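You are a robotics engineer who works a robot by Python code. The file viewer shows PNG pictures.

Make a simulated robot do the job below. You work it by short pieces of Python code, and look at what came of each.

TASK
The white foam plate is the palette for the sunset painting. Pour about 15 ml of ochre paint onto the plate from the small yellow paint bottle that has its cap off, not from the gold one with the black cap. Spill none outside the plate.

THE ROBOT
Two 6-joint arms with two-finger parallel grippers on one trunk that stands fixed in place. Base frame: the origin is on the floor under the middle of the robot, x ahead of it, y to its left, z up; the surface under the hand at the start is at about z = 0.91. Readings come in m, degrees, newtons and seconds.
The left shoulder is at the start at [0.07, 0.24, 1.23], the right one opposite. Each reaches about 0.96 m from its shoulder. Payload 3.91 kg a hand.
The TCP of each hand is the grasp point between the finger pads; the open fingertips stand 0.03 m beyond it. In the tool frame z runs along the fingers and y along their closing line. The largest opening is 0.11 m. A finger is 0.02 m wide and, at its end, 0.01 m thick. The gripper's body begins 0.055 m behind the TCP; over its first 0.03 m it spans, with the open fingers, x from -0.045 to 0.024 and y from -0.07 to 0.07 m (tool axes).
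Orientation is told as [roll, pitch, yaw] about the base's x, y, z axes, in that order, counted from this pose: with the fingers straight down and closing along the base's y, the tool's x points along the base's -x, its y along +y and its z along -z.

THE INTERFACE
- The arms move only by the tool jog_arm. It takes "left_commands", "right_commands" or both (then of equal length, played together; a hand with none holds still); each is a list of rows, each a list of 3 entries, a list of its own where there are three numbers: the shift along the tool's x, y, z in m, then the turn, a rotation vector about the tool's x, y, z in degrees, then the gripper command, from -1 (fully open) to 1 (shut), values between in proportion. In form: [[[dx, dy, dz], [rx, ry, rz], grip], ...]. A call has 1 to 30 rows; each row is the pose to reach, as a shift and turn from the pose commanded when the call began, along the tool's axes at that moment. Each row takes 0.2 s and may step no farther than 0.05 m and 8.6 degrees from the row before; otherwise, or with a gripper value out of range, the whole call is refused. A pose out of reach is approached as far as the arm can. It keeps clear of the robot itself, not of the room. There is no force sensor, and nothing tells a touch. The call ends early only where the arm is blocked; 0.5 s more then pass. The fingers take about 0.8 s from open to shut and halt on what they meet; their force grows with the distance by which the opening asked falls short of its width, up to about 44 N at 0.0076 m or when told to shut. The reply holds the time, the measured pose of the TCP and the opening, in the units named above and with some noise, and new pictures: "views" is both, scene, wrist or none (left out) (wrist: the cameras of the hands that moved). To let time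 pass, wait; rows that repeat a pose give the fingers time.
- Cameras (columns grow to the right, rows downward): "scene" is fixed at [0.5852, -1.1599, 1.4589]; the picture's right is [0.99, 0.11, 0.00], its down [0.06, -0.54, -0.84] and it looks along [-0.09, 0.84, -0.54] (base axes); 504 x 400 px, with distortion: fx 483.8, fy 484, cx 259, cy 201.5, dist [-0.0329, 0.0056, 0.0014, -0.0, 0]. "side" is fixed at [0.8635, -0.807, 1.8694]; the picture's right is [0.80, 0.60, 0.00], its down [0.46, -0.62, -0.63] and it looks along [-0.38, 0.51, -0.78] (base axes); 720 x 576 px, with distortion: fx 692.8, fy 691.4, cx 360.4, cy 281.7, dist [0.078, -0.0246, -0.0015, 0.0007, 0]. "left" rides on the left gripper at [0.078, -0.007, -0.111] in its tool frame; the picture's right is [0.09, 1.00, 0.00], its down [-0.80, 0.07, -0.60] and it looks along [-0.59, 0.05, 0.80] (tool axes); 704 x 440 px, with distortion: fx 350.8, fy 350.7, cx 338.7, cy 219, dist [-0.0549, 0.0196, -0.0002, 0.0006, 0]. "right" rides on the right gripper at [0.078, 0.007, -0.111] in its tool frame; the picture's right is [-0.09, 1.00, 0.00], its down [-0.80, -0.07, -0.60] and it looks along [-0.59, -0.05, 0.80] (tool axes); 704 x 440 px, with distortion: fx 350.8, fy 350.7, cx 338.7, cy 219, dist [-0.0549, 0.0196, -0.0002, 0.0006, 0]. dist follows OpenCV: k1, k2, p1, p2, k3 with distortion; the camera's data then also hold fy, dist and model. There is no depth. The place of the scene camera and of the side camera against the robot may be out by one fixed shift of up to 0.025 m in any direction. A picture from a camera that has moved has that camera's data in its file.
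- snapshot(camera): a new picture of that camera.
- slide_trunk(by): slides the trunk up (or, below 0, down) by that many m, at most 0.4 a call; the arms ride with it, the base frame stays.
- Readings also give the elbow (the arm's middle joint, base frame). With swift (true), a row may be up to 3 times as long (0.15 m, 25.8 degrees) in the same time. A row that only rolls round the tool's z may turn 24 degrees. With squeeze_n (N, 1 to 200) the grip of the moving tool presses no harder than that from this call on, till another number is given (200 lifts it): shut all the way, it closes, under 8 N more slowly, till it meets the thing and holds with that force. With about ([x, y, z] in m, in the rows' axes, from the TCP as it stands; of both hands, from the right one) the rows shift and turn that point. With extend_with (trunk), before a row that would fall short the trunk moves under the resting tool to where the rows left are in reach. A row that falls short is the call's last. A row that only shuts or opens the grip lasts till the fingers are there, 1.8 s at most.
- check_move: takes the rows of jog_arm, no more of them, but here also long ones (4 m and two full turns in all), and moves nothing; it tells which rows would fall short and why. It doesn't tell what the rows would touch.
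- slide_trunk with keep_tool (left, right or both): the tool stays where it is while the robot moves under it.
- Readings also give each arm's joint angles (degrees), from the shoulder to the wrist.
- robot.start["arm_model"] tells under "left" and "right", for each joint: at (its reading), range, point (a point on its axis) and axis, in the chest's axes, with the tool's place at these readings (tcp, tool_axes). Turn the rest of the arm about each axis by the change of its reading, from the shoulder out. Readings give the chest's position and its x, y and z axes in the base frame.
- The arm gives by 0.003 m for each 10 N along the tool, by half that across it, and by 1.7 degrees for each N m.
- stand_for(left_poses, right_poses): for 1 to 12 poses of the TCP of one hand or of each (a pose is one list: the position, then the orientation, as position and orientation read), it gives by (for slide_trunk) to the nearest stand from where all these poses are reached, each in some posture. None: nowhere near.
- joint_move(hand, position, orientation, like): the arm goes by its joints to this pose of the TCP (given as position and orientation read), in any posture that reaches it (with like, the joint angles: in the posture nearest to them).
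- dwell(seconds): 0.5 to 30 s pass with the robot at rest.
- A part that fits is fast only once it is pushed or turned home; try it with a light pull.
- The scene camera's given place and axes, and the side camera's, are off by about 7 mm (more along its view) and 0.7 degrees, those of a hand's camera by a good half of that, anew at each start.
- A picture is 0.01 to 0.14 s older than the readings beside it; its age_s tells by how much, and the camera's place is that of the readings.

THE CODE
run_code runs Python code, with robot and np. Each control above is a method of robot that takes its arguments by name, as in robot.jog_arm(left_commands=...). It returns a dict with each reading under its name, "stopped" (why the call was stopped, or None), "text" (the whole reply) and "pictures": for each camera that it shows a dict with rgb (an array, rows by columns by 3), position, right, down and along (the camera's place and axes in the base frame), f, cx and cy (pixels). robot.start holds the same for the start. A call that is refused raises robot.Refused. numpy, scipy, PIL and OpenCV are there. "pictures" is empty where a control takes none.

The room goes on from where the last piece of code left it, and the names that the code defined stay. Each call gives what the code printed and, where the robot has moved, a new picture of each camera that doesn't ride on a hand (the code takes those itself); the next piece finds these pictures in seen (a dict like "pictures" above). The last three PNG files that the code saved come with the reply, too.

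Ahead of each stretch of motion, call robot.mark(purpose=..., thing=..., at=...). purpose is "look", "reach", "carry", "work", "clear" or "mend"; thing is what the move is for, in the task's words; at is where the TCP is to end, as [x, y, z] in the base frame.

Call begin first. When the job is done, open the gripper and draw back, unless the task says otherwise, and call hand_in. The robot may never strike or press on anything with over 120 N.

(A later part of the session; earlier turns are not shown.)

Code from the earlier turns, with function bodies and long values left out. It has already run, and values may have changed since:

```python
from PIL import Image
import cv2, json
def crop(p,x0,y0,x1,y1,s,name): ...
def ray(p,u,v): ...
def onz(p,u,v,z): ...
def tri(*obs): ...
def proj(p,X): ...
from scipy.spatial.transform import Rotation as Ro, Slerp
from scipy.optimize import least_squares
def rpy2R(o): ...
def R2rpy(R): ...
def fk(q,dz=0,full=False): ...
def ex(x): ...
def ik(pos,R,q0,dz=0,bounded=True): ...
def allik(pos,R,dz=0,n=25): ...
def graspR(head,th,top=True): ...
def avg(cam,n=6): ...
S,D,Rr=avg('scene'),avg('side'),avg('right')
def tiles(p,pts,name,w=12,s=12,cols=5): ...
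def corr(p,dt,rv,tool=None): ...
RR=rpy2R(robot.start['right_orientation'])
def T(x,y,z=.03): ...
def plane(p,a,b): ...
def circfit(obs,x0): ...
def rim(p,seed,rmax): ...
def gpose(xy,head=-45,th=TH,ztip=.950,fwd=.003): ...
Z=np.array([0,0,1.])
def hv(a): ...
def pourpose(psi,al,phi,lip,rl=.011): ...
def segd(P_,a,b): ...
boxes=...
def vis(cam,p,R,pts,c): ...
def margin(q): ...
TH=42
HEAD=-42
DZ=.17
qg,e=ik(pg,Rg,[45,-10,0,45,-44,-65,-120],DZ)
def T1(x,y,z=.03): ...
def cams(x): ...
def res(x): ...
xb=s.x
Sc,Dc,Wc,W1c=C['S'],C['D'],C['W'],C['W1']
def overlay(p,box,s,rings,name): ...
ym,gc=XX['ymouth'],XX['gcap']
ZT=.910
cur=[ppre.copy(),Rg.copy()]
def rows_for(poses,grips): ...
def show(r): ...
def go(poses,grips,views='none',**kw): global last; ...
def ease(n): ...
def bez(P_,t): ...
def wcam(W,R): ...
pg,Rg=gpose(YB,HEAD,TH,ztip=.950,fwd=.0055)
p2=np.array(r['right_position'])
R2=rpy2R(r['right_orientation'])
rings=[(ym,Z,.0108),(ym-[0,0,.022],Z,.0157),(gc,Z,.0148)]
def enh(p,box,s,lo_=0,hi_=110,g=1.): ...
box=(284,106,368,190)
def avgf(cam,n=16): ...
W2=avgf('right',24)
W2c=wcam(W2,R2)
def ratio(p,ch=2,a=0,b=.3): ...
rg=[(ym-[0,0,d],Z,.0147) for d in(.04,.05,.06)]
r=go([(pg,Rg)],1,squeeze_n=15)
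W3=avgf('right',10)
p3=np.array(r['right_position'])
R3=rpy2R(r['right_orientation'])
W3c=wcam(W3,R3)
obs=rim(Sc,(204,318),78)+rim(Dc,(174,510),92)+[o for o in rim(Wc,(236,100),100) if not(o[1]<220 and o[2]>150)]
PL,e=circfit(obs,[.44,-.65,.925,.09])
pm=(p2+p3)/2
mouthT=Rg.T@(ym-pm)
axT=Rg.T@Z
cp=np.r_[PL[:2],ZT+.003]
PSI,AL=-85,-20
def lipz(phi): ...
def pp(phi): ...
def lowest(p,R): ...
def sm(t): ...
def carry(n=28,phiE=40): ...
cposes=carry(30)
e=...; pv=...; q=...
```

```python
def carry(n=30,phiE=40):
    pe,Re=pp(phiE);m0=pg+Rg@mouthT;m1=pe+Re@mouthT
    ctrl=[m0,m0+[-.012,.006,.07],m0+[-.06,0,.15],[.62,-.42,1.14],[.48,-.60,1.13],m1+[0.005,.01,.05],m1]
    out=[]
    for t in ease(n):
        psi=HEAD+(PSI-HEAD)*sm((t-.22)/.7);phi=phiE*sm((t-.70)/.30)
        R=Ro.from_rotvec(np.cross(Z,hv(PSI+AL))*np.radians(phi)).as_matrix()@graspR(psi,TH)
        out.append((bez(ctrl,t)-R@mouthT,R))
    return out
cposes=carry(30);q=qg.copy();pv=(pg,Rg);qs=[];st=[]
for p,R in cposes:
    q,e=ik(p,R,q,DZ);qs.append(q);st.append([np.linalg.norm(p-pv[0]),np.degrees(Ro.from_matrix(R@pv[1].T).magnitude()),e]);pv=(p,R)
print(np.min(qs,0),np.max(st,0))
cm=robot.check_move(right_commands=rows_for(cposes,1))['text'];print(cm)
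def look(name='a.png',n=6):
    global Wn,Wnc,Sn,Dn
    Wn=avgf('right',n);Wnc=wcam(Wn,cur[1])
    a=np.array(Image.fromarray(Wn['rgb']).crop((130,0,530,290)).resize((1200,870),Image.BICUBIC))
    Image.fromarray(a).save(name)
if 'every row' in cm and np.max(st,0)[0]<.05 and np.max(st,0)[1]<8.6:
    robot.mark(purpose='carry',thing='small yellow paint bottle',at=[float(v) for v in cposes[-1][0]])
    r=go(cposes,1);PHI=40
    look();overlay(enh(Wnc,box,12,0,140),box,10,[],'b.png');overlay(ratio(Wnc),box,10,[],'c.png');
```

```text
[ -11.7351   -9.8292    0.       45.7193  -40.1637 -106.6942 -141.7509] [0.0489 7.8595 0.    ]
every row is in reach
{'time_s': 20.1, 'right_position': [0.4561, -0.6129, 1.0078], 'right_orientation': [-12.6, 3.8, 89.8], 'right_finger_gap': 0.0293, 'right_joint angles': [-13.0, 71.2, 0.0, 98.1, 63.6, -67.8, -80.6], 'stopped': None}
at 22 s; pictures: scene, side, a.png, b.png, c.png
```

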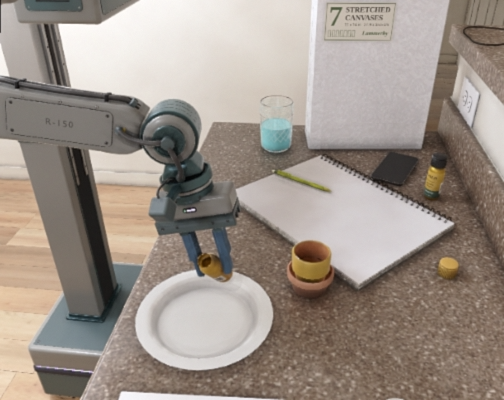

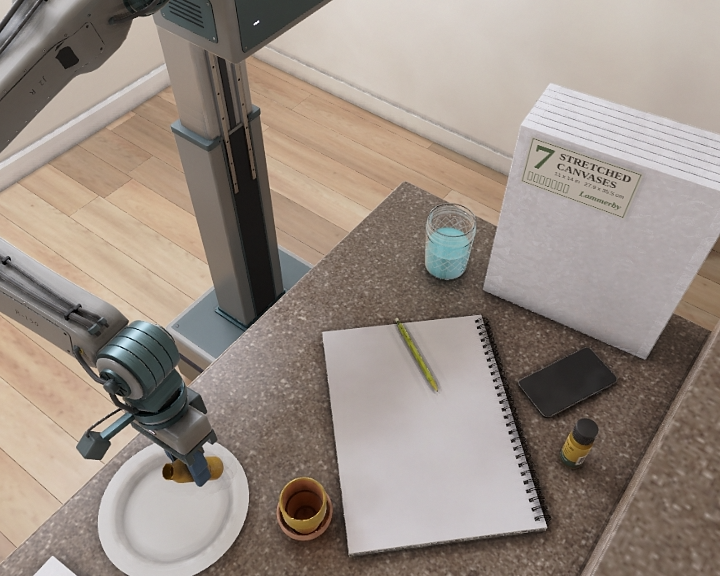

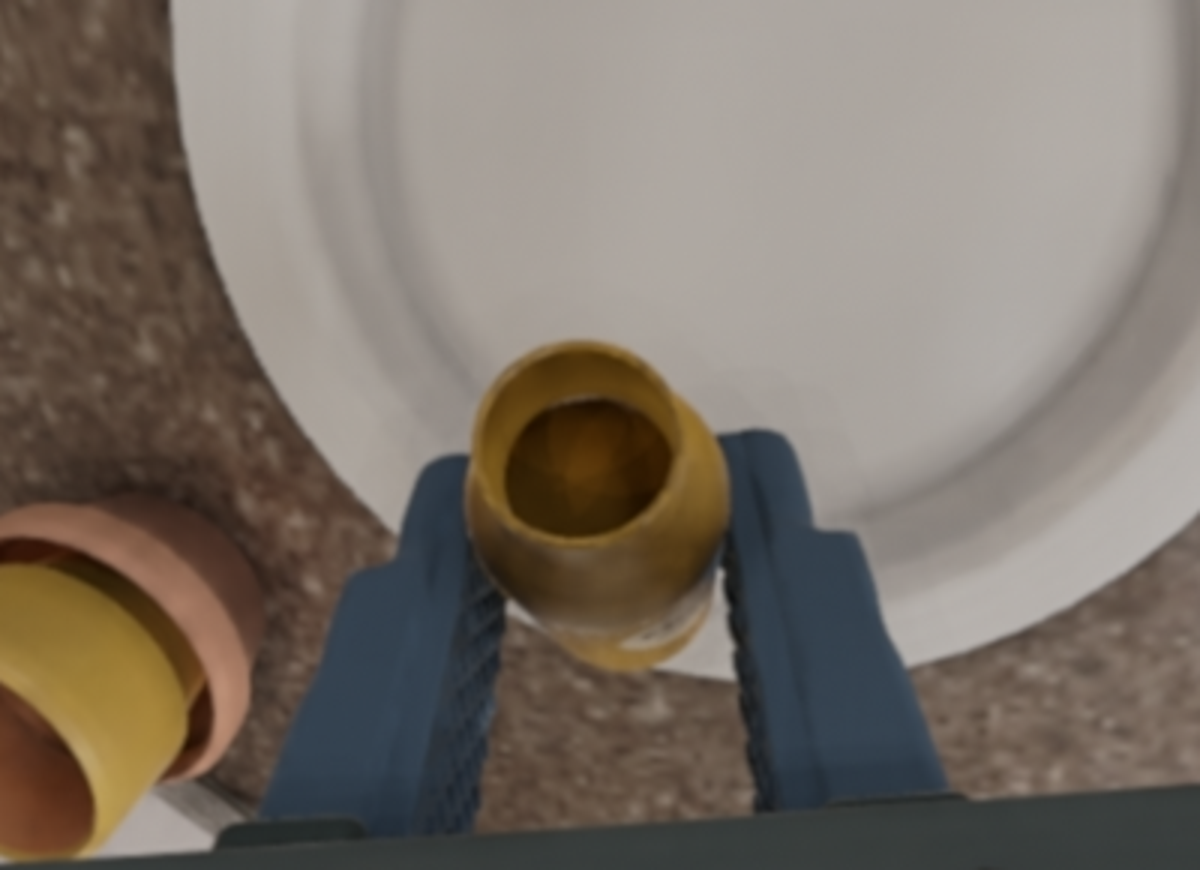

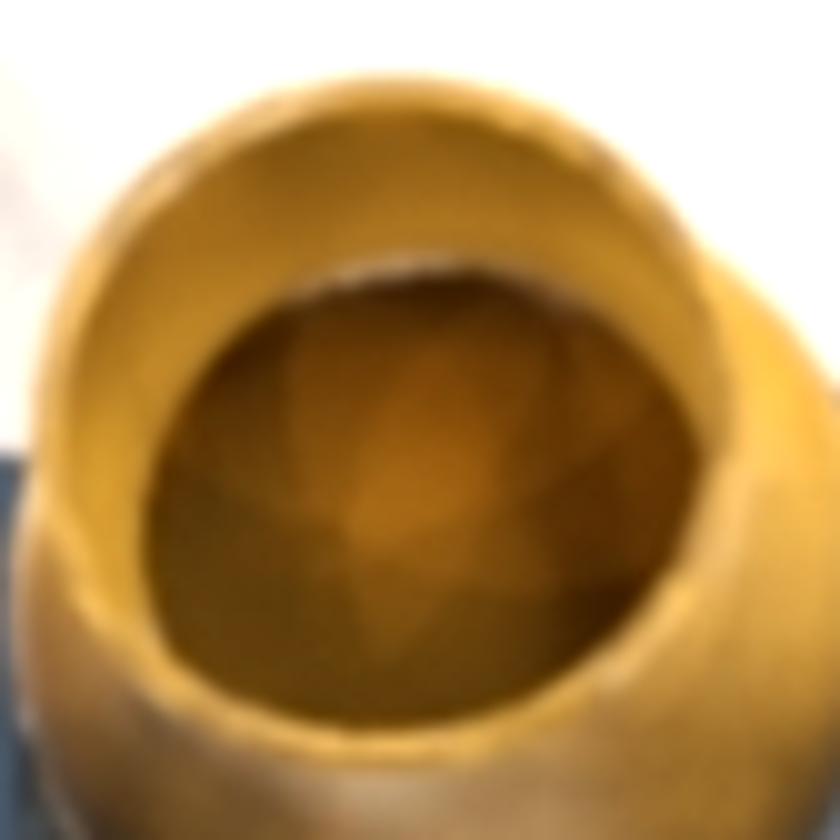

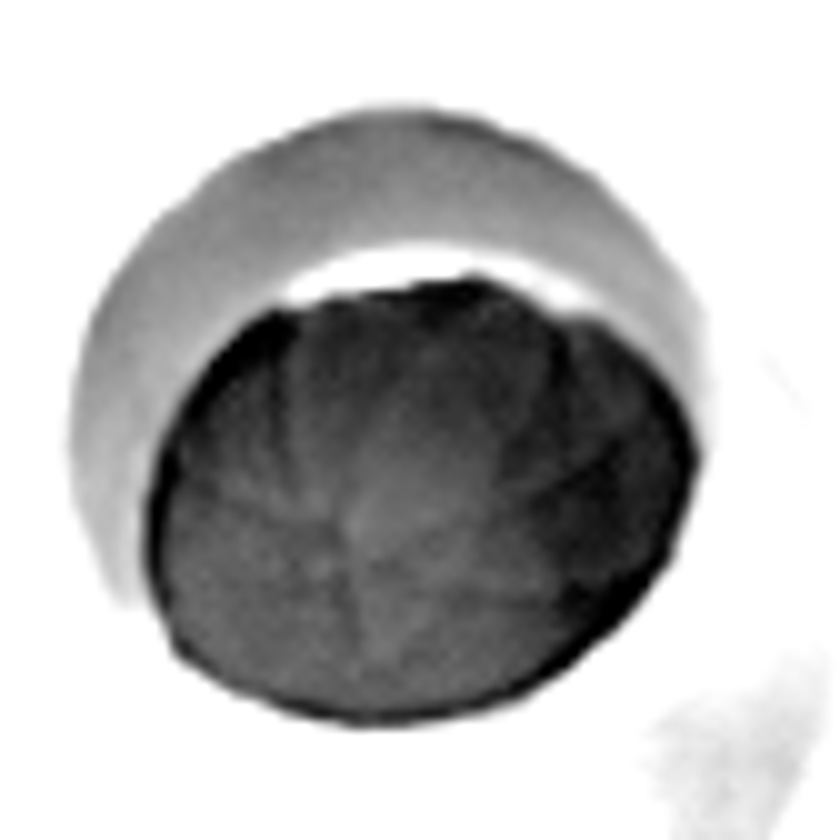

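```python
W40=Wn;Sn,Dn=avgf('scene',6),avgf('side',6);D40,S40=Dn,Sn
def wi(c,p):return dict(c,rgb=p['rgb'])
pm_,Rm_=np.array(r['right_position']),rpy2R(r['right_orientation'])
m=pm_+Rm_@mouthT;ax=Rm_@axT;print(m,ax,np.degrees(np.arccos(ax[2])))
prof=[(0,.0105),(.0135,.0105),(.018,.014),(.024,.0155),(.088,.0155)]
rg=[(m-d*ax,ax,rad) for d,rad in prof]
overlay(wi(Dc,Dn),(152,440,236,500),14,rg,'a.png');
# neck depth and radii from the close view at the grasp
def fitring(p,pts,c0,fixr=None):
    def f(x):
        rr=fixr or x[1]
        return [np.linalg.norm(onz(p,u,v,c0[2]-x[0])[:2]-c0[:2])-rr for u,v in pts]
    return least_squares(f,[.012,.0095]).x
from scipy.ndimage import map_coordinates
f=W2['f32'];c=proj(W2c,ym)[0]
outer=[];inner=[]
for a in np.radians(np.arange(0,360,10)):
    rr=np.arange(24,42,.1);u=c[0]+rr*np.cos(a);v=c[1]+rr*np.sin(a);val=map_coordinates(f[...,0],[v,u],order=3)
    d=np.gradient(val);i=np.argmin(d);j=np.argmax(d)
    if 140<np.degrees(a)<255:outer.append((u[i],v[i]))
    if 20<np.degrees(a)<130:inner.append((u[j],v[j]))
    if 170<np.degrees(a)<300:
        k=np.argmax(d*((rr>27)&(rr<35)));inner.append((u[k],v[k]))
def cf(pts,z):
    X=np.array([onz(W2c,u,v,z)[:2] for u,v in pts]);s=least_squares(lambda x:np.linalg.norm(X-x[:2],axis=1)-x[2],[*ym[:2],.01],loss='soft_l1',f_scale=.0002);return s.x,np.abs(s.fun).mean()
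ci,e=cf(inner,ym[2]);print('inner lip',ci,e,'outer r',np.mean([np.linalg.norm(onz(W2c,u,v,ym[2])[:2]-ci[:2]) for u,v in outer]))
nb=[(284+x/12-.5,106+y/12-.5) for x,y in[(192,680),(200,560),(250,465),(340,380),(440,332),(540,322),(660,343),(770,415),(845,510)]]
print('neck base',fitring(W2c,nb,np.r_[ci[:2],ym[2]]))
overlay(W1c,(250,125,330,210),11,[(ym-[0,0,d],Z,rad) for d,rad in prof],'b.png');
overlay(wi(Sc,Sn),(180,240,240,296),16,rg[:1],'c.png');
```

```text
[ 0.4534 -0.6409  1.0212] [-0.1643 -0.619   0.768 ] 39.82546901689009
inner lip [ 0.832  -0.2258  0.0095] 5.056268245615288e-05 outer r 0.010567128331274505
neck base [0.0129 0.0094]
at 29 s; pictures: a.png, b.png, c.png
```

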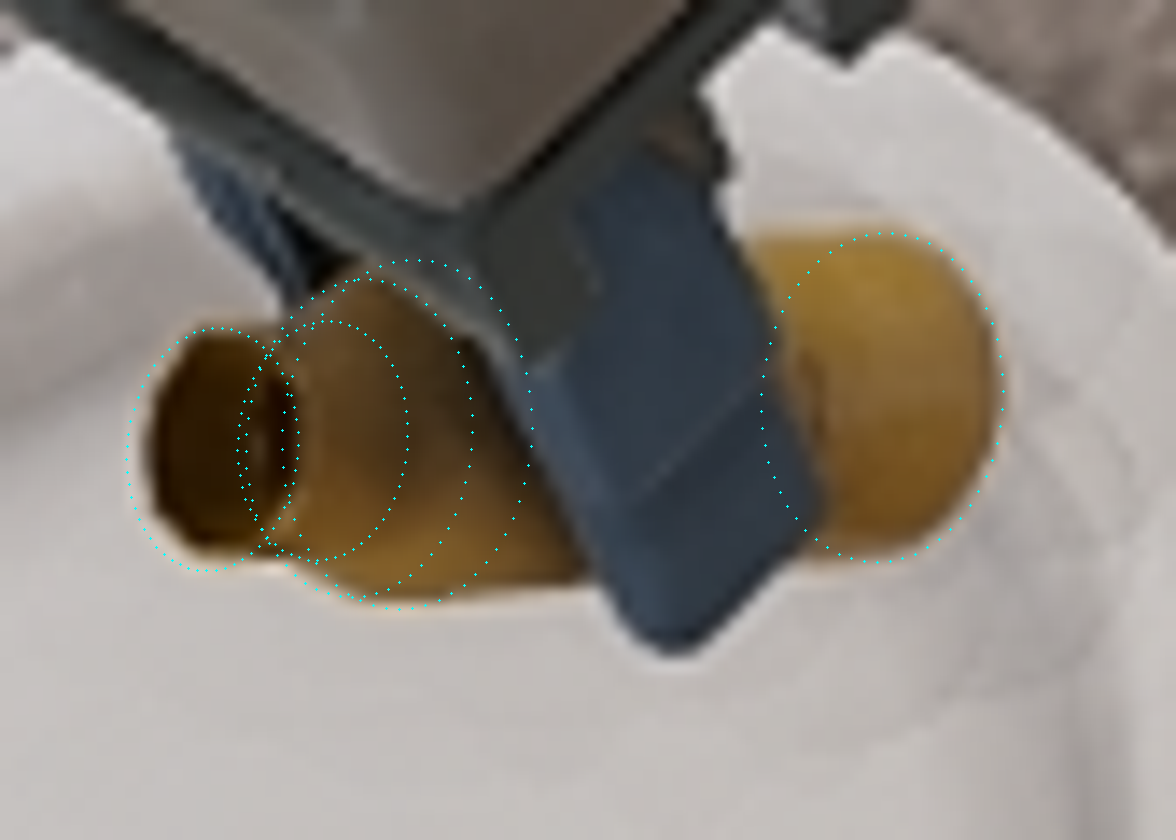

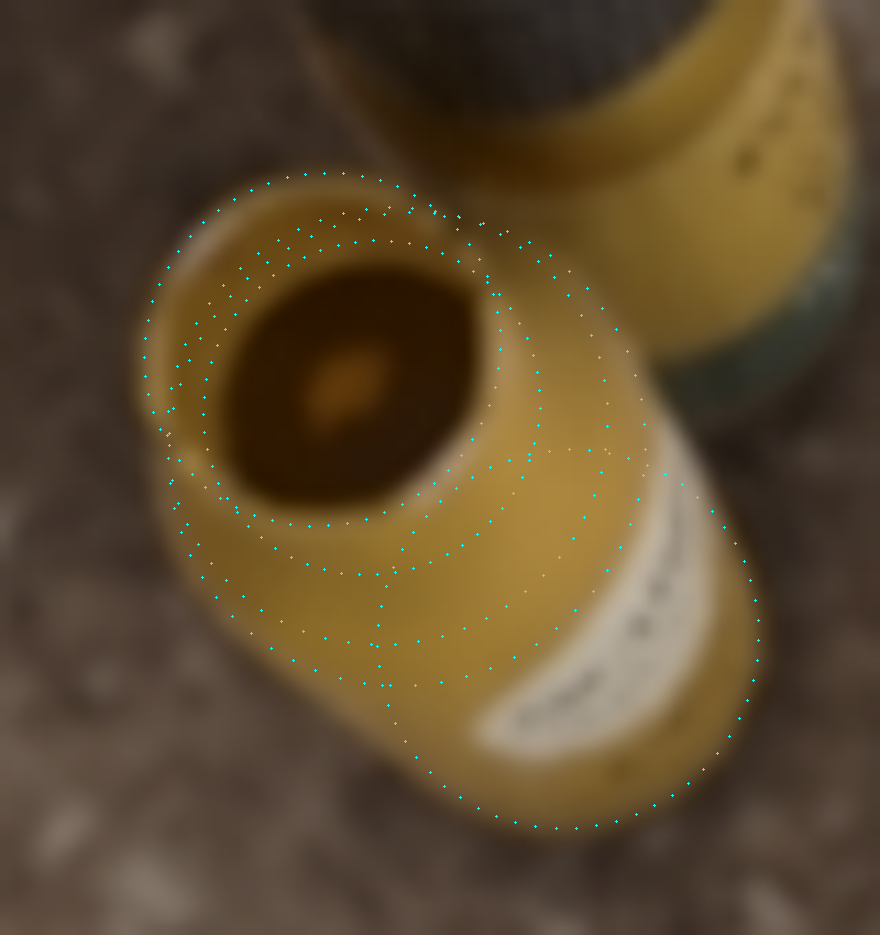

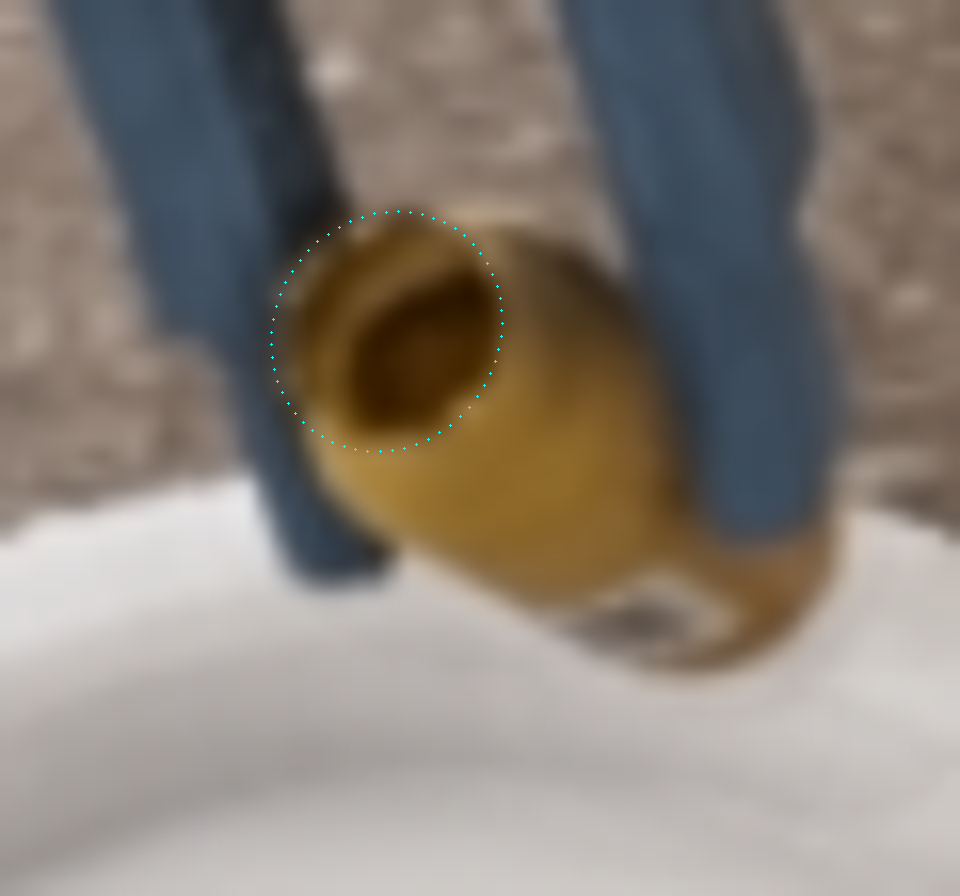

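```python
def mk(rb=.0146,rn=.0095,H=.088):
    d=np.linspace(0,H,881);return d,np.interp(d,[0,.013,.0155,.018,.021,.024,H-.002,H],[rn,rn,rn+.5*(rb-rn),rn+.78*(rb-rn),rn+.95*(rb-rn),rb,rb,rb-.001])
def vol(phi,h=0,pr=mk()):
    d,rr=pr;t=np.radians(phi)
    # height over the lip: -d cos + (rn - s) sin <= h, s toward the low side
    s0=rr[0]-(h+d*np.cos(t))/max(np.sin(t),1e-6);x=np.clip(s0/rr,-1,1)
    return np.trapezoid(rr**2*(np.arccos(x)-x*np.sqrt(1-x*x)),d)*1e6
for phi in(0,40,50,55,60,65,70,72,74,76,78,80,82,84,86,88,90,92):print(phi,[round(vol(phi,h),1) for h in(-.01,-.005,0,.001,.002,.004)])
def tilt(to,n=None):
    global PHI
    n=n or max(2,int(np.ceil(abs(to-PHI)/2.5)))
    poses=[pp(PHI+(to-PHI)*t) for t in ease(n)]
    robot.mark(purpose='work',thing='pour ochre paint onto the plate',at=[float(v) for v in poses[-1][0]])
    r=go(poses,1);PHI=to
    print('tilt read %.2f'%np.degrees(np.arccos((rpy2R(r['right_orientation'])@axT)[2])));return r
r=tilt(54)
look();overlay(enh(Wnc,box,12,0,140),box,10,[],'b.png');
```

```text
0 [np.float64(49.6), np.float64(51.0), np.float64(52.4), np.float64(52.5), np.float64(52.5), np.float64(52.5)]
40 [np.float64(44.2), np.float64(47.4), np.float64(50.1), np.float64(50.5), np.float64(50.9), np.float64(51.5)]
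50 [np.float64(40.5), np.float64(44.7), np.float64(48.3), np.float64(49.0), np.float64(49.6), np.float64(50.7)]
55 [np.float64(37.8), np.float64(42.7), np.float64(47.0), np.float64(47.8), np.float64(48.5), np.float64(49.8)]
60 [np.float64(34.3), np.float64(40.1), np.float64(45.2), np.float64(46.1), np.float64(47.0), np.float64(48.6)]
65 [np.float64(29.3), np.float64(36.4), np.float64(42.7), np.float64(43.8), np.float64(44.9), np.float64(46.9)]
70 [np.float64(21.9), np.float64(30.9), np.float64(38.9), np.float64(40.4), np.float64(41.8), np.float64(44.4)]
72 [np.float64(18.4), np.float64(27.8), np.float64(36.8), np.float64(38.4), np.float64(40.0), np.float64(43.0)]
74 [np.float64(14.8), np.float64(24.3), np.float64(34.2), np.float64(36.1), np.float64(37.9), np.float64(41.2)]
76 [np.float64(11.4), np.float64(20.6), np.float64(30.9), np.float64(33.0), np.float64(35.1), np.float64(39.0)]
78 [np.float64(8.2), np.float64(16.9), np.float64(27.3), np.float64(29.5), np.float64(31.7), np.float64(36.0)]
80 [np.float64(5.3), np.float64(13.3), np.float64(23.5), np.float64(25.7), np.float64(28.0), np.float64(32.5)]
82 [np.float64(2.8), np.float64(9.8), np.float64(19.6), np.float64(21.8), np.float64(24.1), np.float64(28.7)]
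84 [np.float64(1.0), np.float64(6.5), np.float64(15.8), np.float64(18.0), np.float64(20.2), np.float64(24.8)]
86 [np.float64(0.1), np.float64(3.7), np.float64(12.1), np.float64(14.2), np.float64(16.4), np.float64(20.9)]
88 [np.float64(0.0), np.float64(1.4), np.float64(8.6), np.float64(10.6), np.float64(12.7), np.float64(17.1)]
90 [np.float64(0.0), np.float64(0.0), np.float64(5.5), np.float64(7.3), np.float64(9.2), np.float64(13.4)]
92 [np.float64(0.0), np.float64(0.0), np.float64(2.9), np.float64(4.4), np.float64(6.1), np.float64(9.9)]
{'time_s': 31.4, 'right_position': [0.4556, -0.61, 1.0021], 'right_orientation': [-16.3, -9.9, 89.9], 'right_finger_gap': 0.0293, 'right_joint angles': [-18.1, 75.5, 0.0, 92.7, 85.2, -56.0, -90.3], 'stopped': None}
tilt read 54.01
at 34 s; pictures: scene, side, a.png, b.png
```

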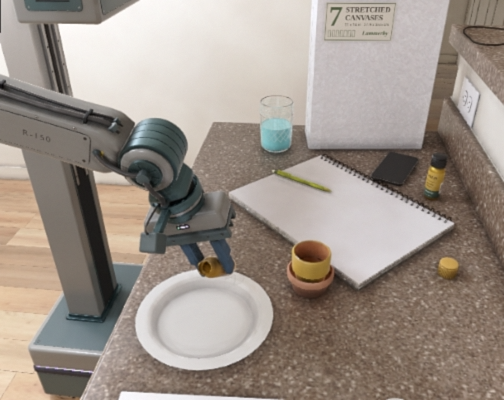

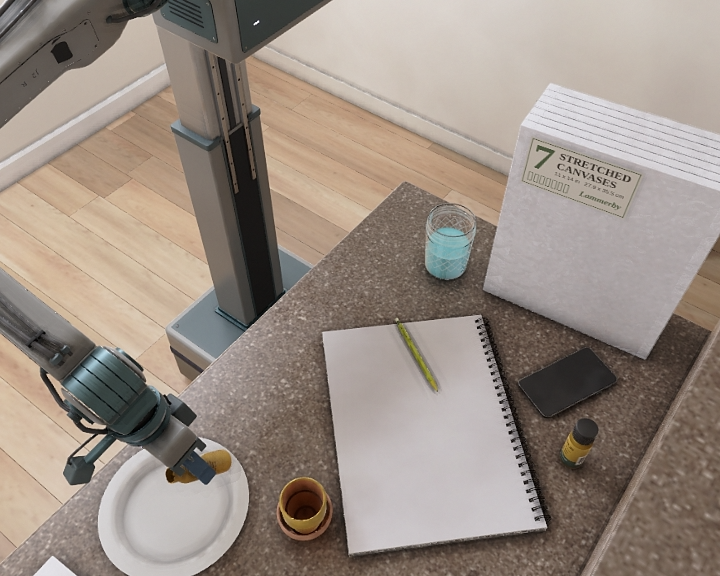

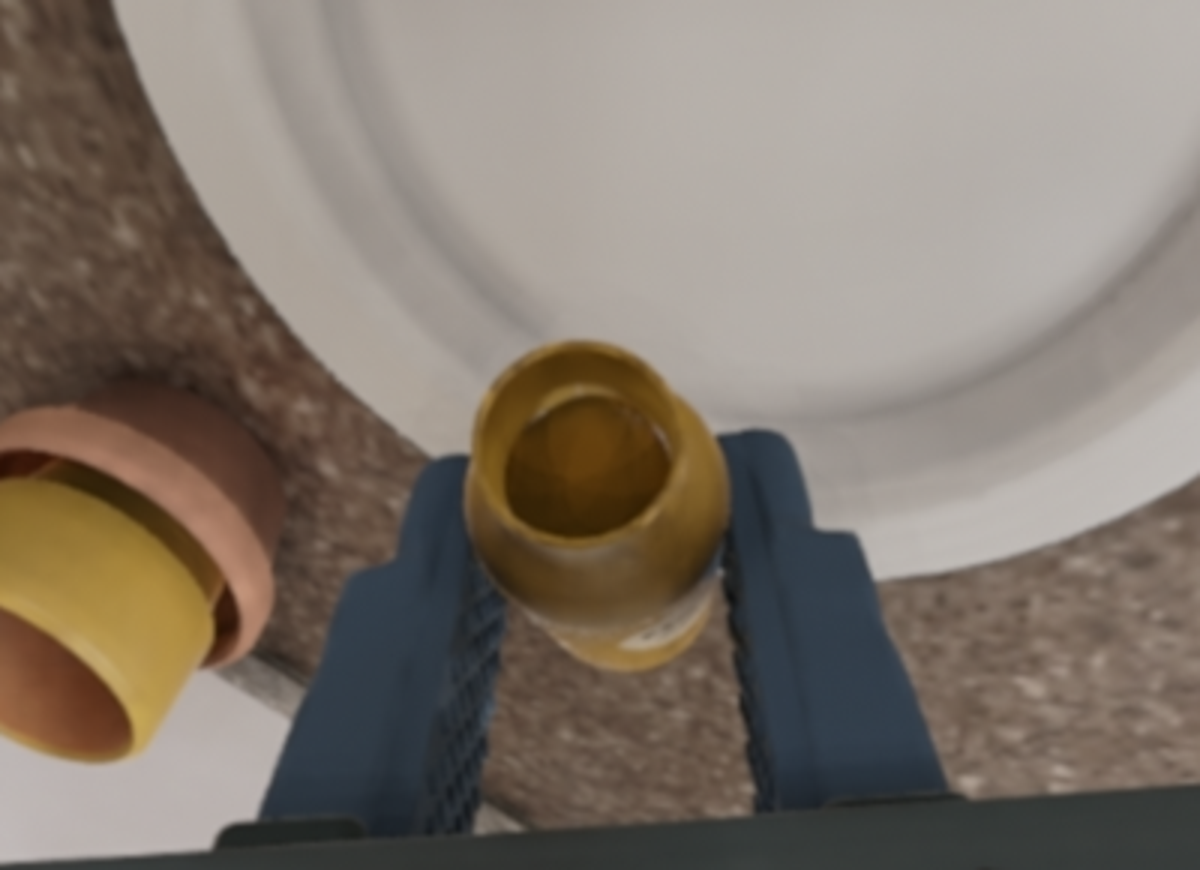

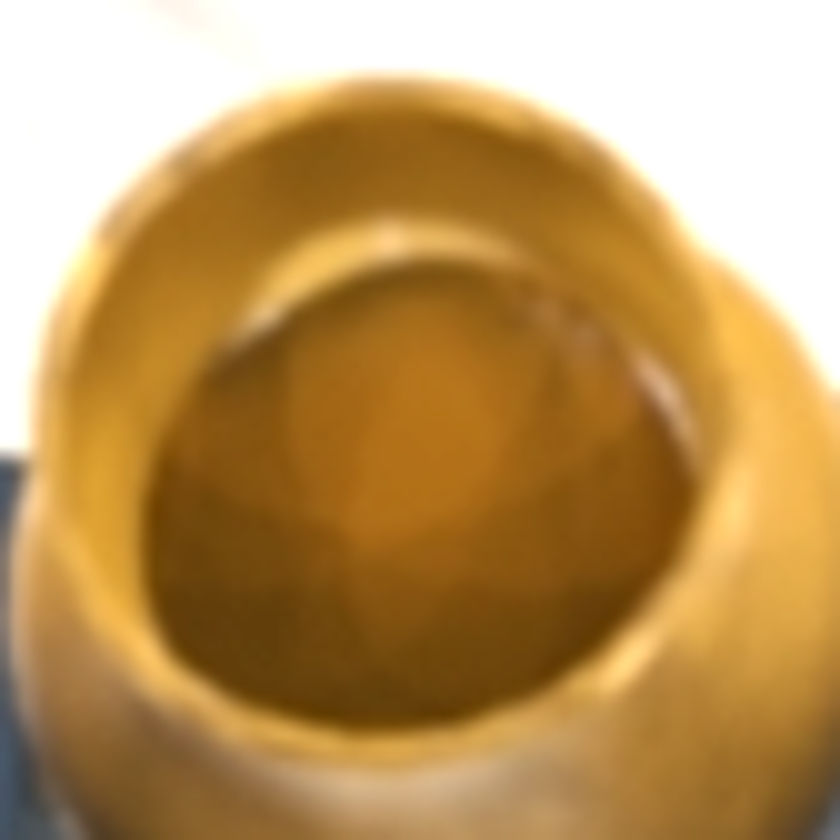

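```python
W54=avgf('right',12)
# camera fixed in the tool frame
def toolcam(W,p,R):
    q=wcam(W,R);q=dict(q);q['position']=R.T@(q['position']-p)
    for k in('right','down','along'):q[k]=R.T@q[k]
    return q
TC=dict(W2);M=Ro.from_rotvec(xb[18:21]).as_matrix()
TC['position']=np.array([.078,.007,-.111])+xb[15:18]
for k in('right','down','along'):TC[k]=M@(RR.T@Rr[k])
def lipfit(W):
    f=W['f32'];c=proj(TC,mouthT)[0];pts=[]
    for a in np.radians(np.arange(185,330,8)):
        rr=np.arange(28,42,.1);u=c[0]+rr*np.cos(a);v=c[1]+rr*np.sin(a);val=map_coordinates(f[...,2],[v,u],order=3);i=np.argmax(np.gradient(val));pts.append((u[i],v[i]))
    return pts
def ov2(W,phi,hs,name,mT,gain=140,bx=(284,106,368,190),s=11):
    q=dict(TC,rgb=W['rgb']);im=overlay(enh(q,0,0,0,gain),bx,s,[(mT,axT,.0095),(mT-.013*axT,axT,.0095)],None)
    R=pp(phi)[1];g=R.T@-Z;e1=g-(g@axT)*axT;e1/=np.linalg.norm(e1);e2=np.cross(axT,e1);t=np.radians(phi)
    for h,col in zip(hs,[(255,0,0),(0,255,0),(0,0,255),(255,0,255)]):
        for a in np.radians(np.arange(-170,171,4)):
            d=(.0095*(1-np.cos(a))*np.sin(t)-h)/np.cos(t)
            if 0<=d<.014:
                u=(proj(TC,mT-d*axT+.0095*(np.cos(a)*e1+np.sin(a)*e2))[0]-bx[:2]+.5)*s;cv2.circle(im,(int(u[0]),int(u[1])),2,col,-1)
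    Image.fromarray(im).save(name)
# centre of the mouth in the picture
o,d=ray(TC,284+385/10-.5,106+422/10-.5);mT=o+d*((mouthT-o)@axT)/(d@axT);print(mT,mouthT)
ov2(W54,54,[-.007,-.005,-.003],'a.png',mT);ov2(W40,40,[-.010,-.008],'b.png',mT)
overlay(ratio(dict(TC,rgb=W54['rgb'],f32=W54['f32']),1,.55,.75),box,11,[],'c.png');
```

```text
[ 0.0288  0.0004 -0.0118] [ 0.0289  0.0001 -0.0118]
at 40 s; pictures: a.png, b.png, c.png
```

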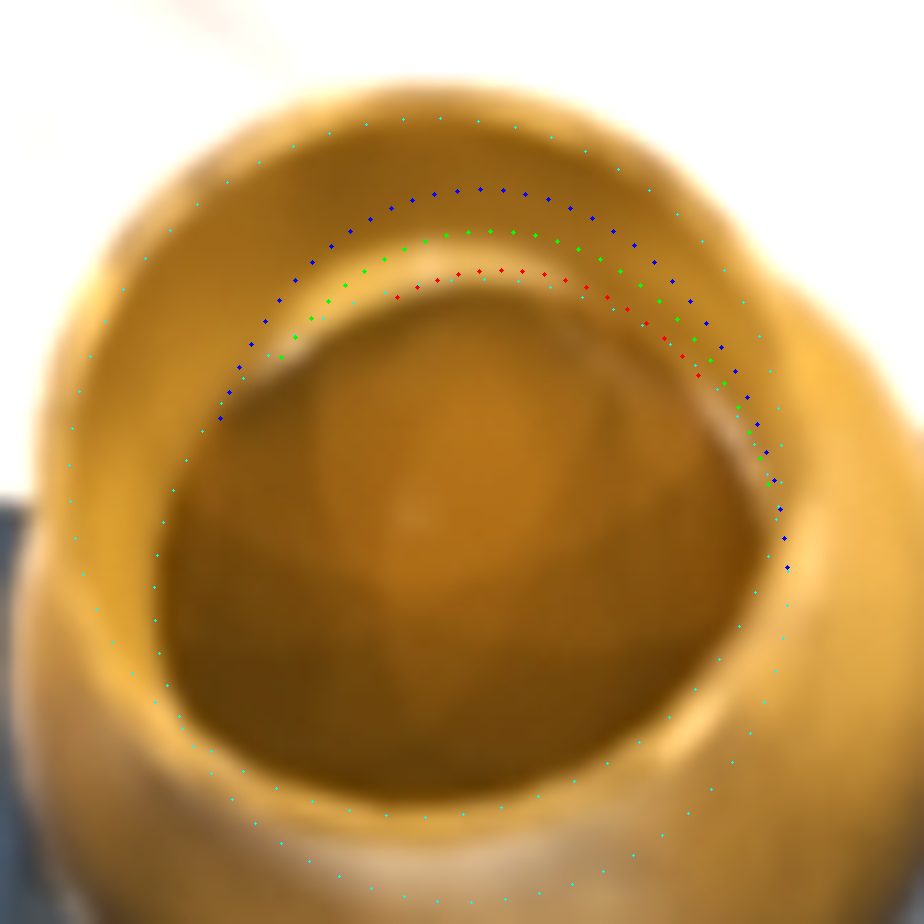

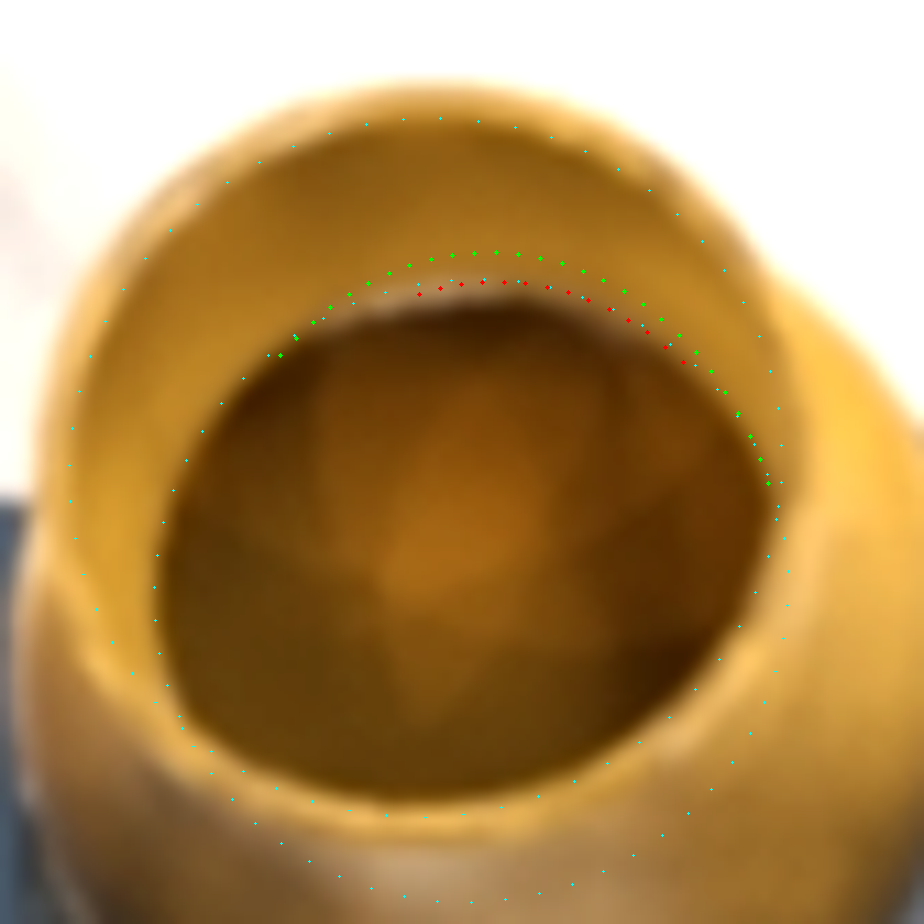

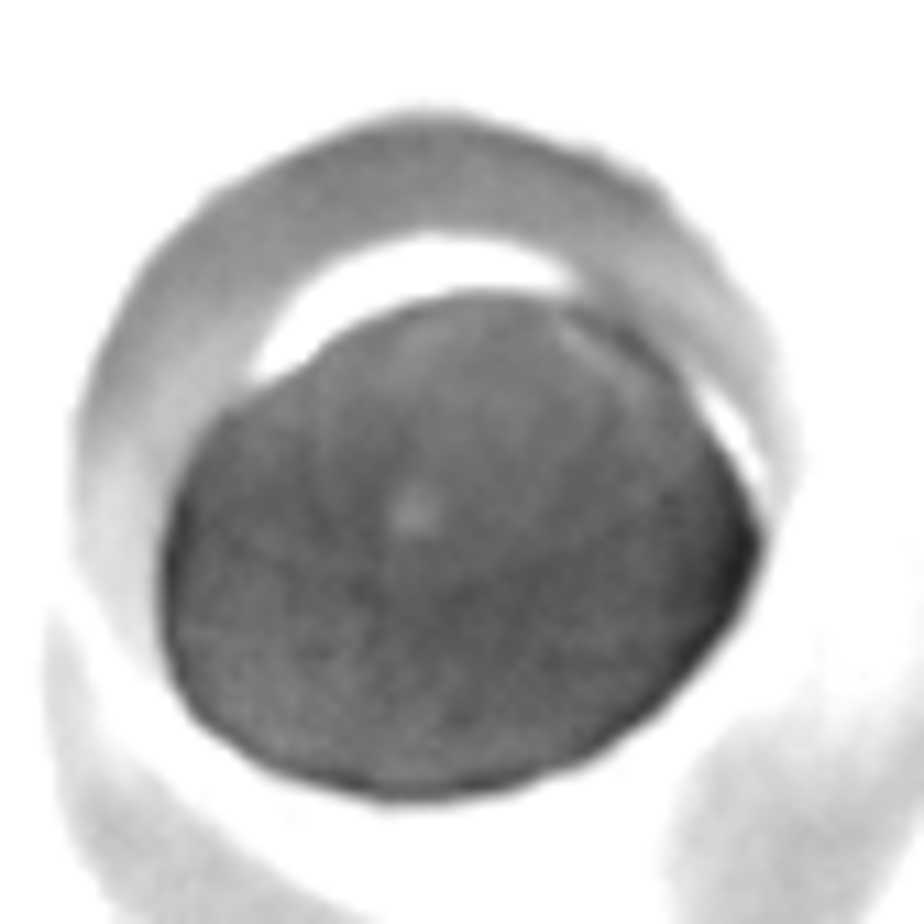

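```python
r=tilt(65)
look(n=5);W65=Wn;ov2(W65,65,[-.002,0,.002],'b.png',mT,gain=170)
```

```text
{'time_s': 41.6, 'right_position': [0.4568, -0.6111, 0.9956], 'right_orientation': [-19.2, -20.5, 90.7], 'right_finger_gap': 0.0293, 'right_joint angles': [-17.9, 74.0, 0.0, 86.7, 100.5, -54.9, -102.3], 'stopped': None}
tilt read 64.97
at 44 s; pictures: scene, side, a.png, b.png
```

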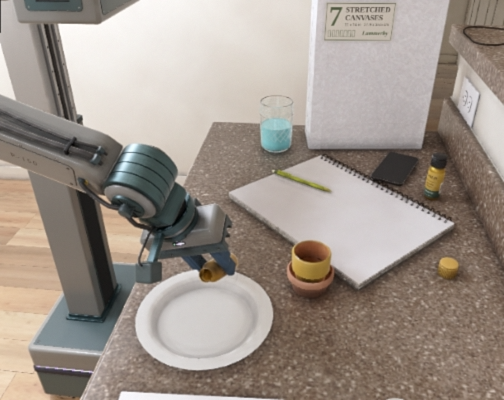

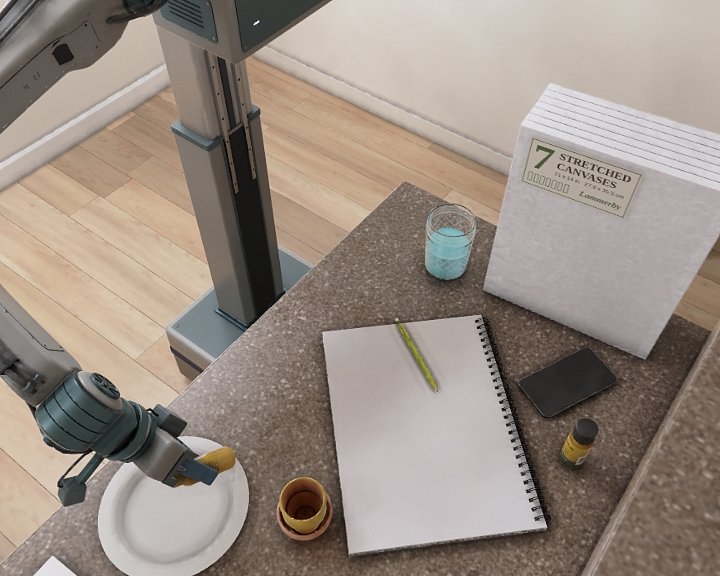

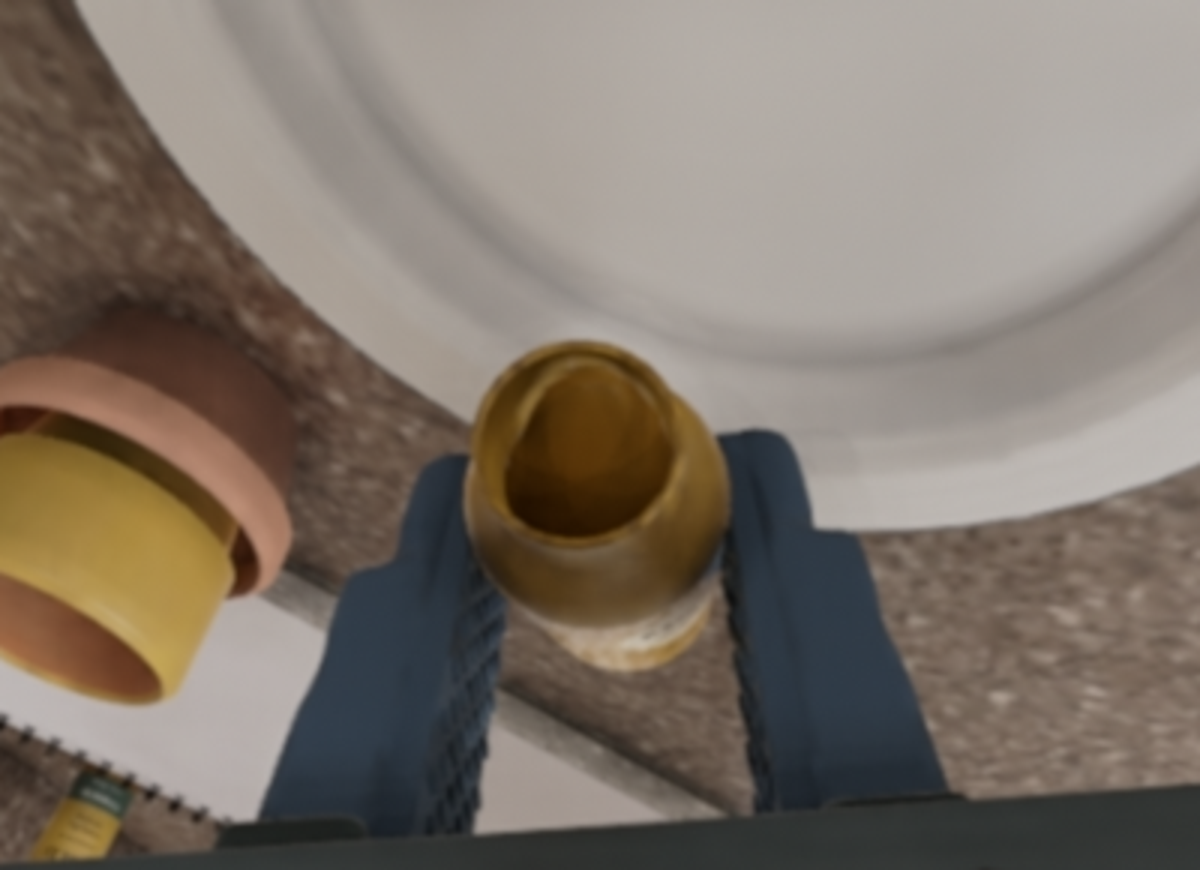

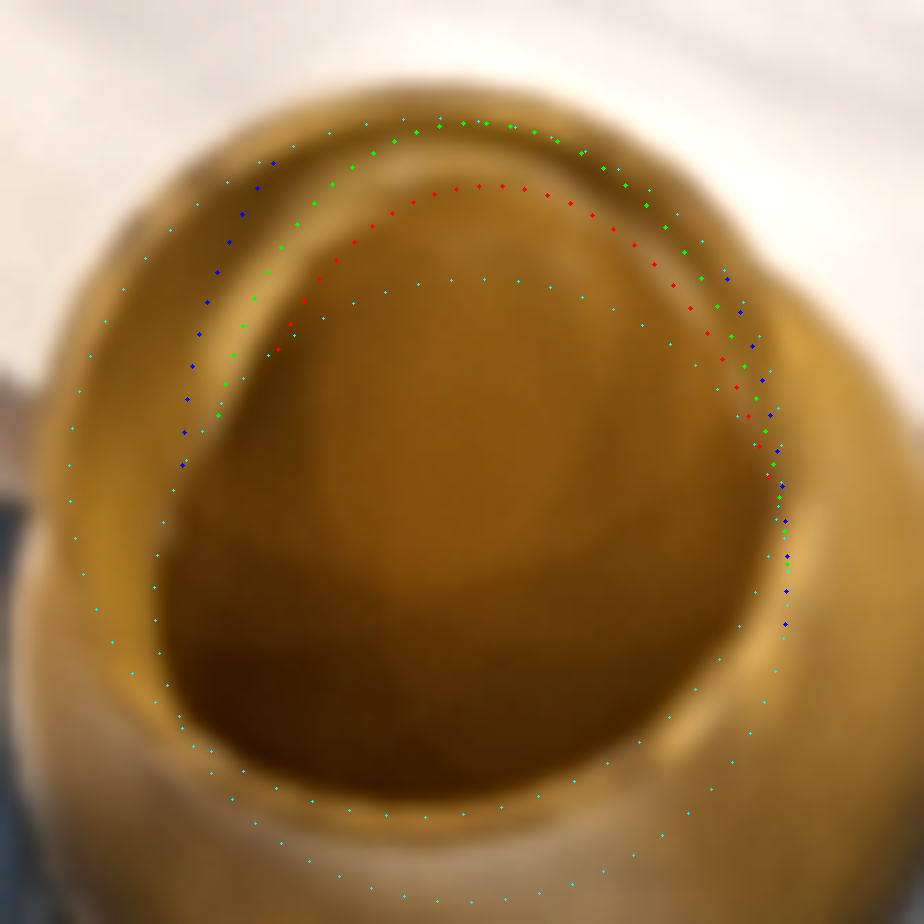

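```python
def watch(n,name='c.png'):
    ims=[]
    for i in range(n):
        w=robot.snapshot(camera='right')['pictures']['right']['rgb'];s_=robot.snapshot(camera='scene')['pictures']['scene']['rgb']
        ims.append(np.vstack([w[0:230,230:530],cv2.resize(s_[250:350,155:255],(300,300),interpolation=cv2.INTER_CUBIC)]))
    Image.fromarray(np.hstack(ims)).save(name)
r=tilt(73)
watch(4)
look(n=2);ov2(Wn,73,[-.002,0,.002,.004],'b.png',mT,gain=170)
```

```text
{'time_s': 45.6, 'right_position': [0.4546, -0.6131, 0.9887], 'right_orientation': [-21.8, -28.4, 91.6], 'right_finger_gap': 0.0293, 'right_joint angles': [-16.0, 71.0, 0.0, 81.3, 109.8, -57.9, -111.0], 'stopped': None}
tilt read 73.22
at 50 s; pictures: scene, side, c.png, a.png, b.png
```

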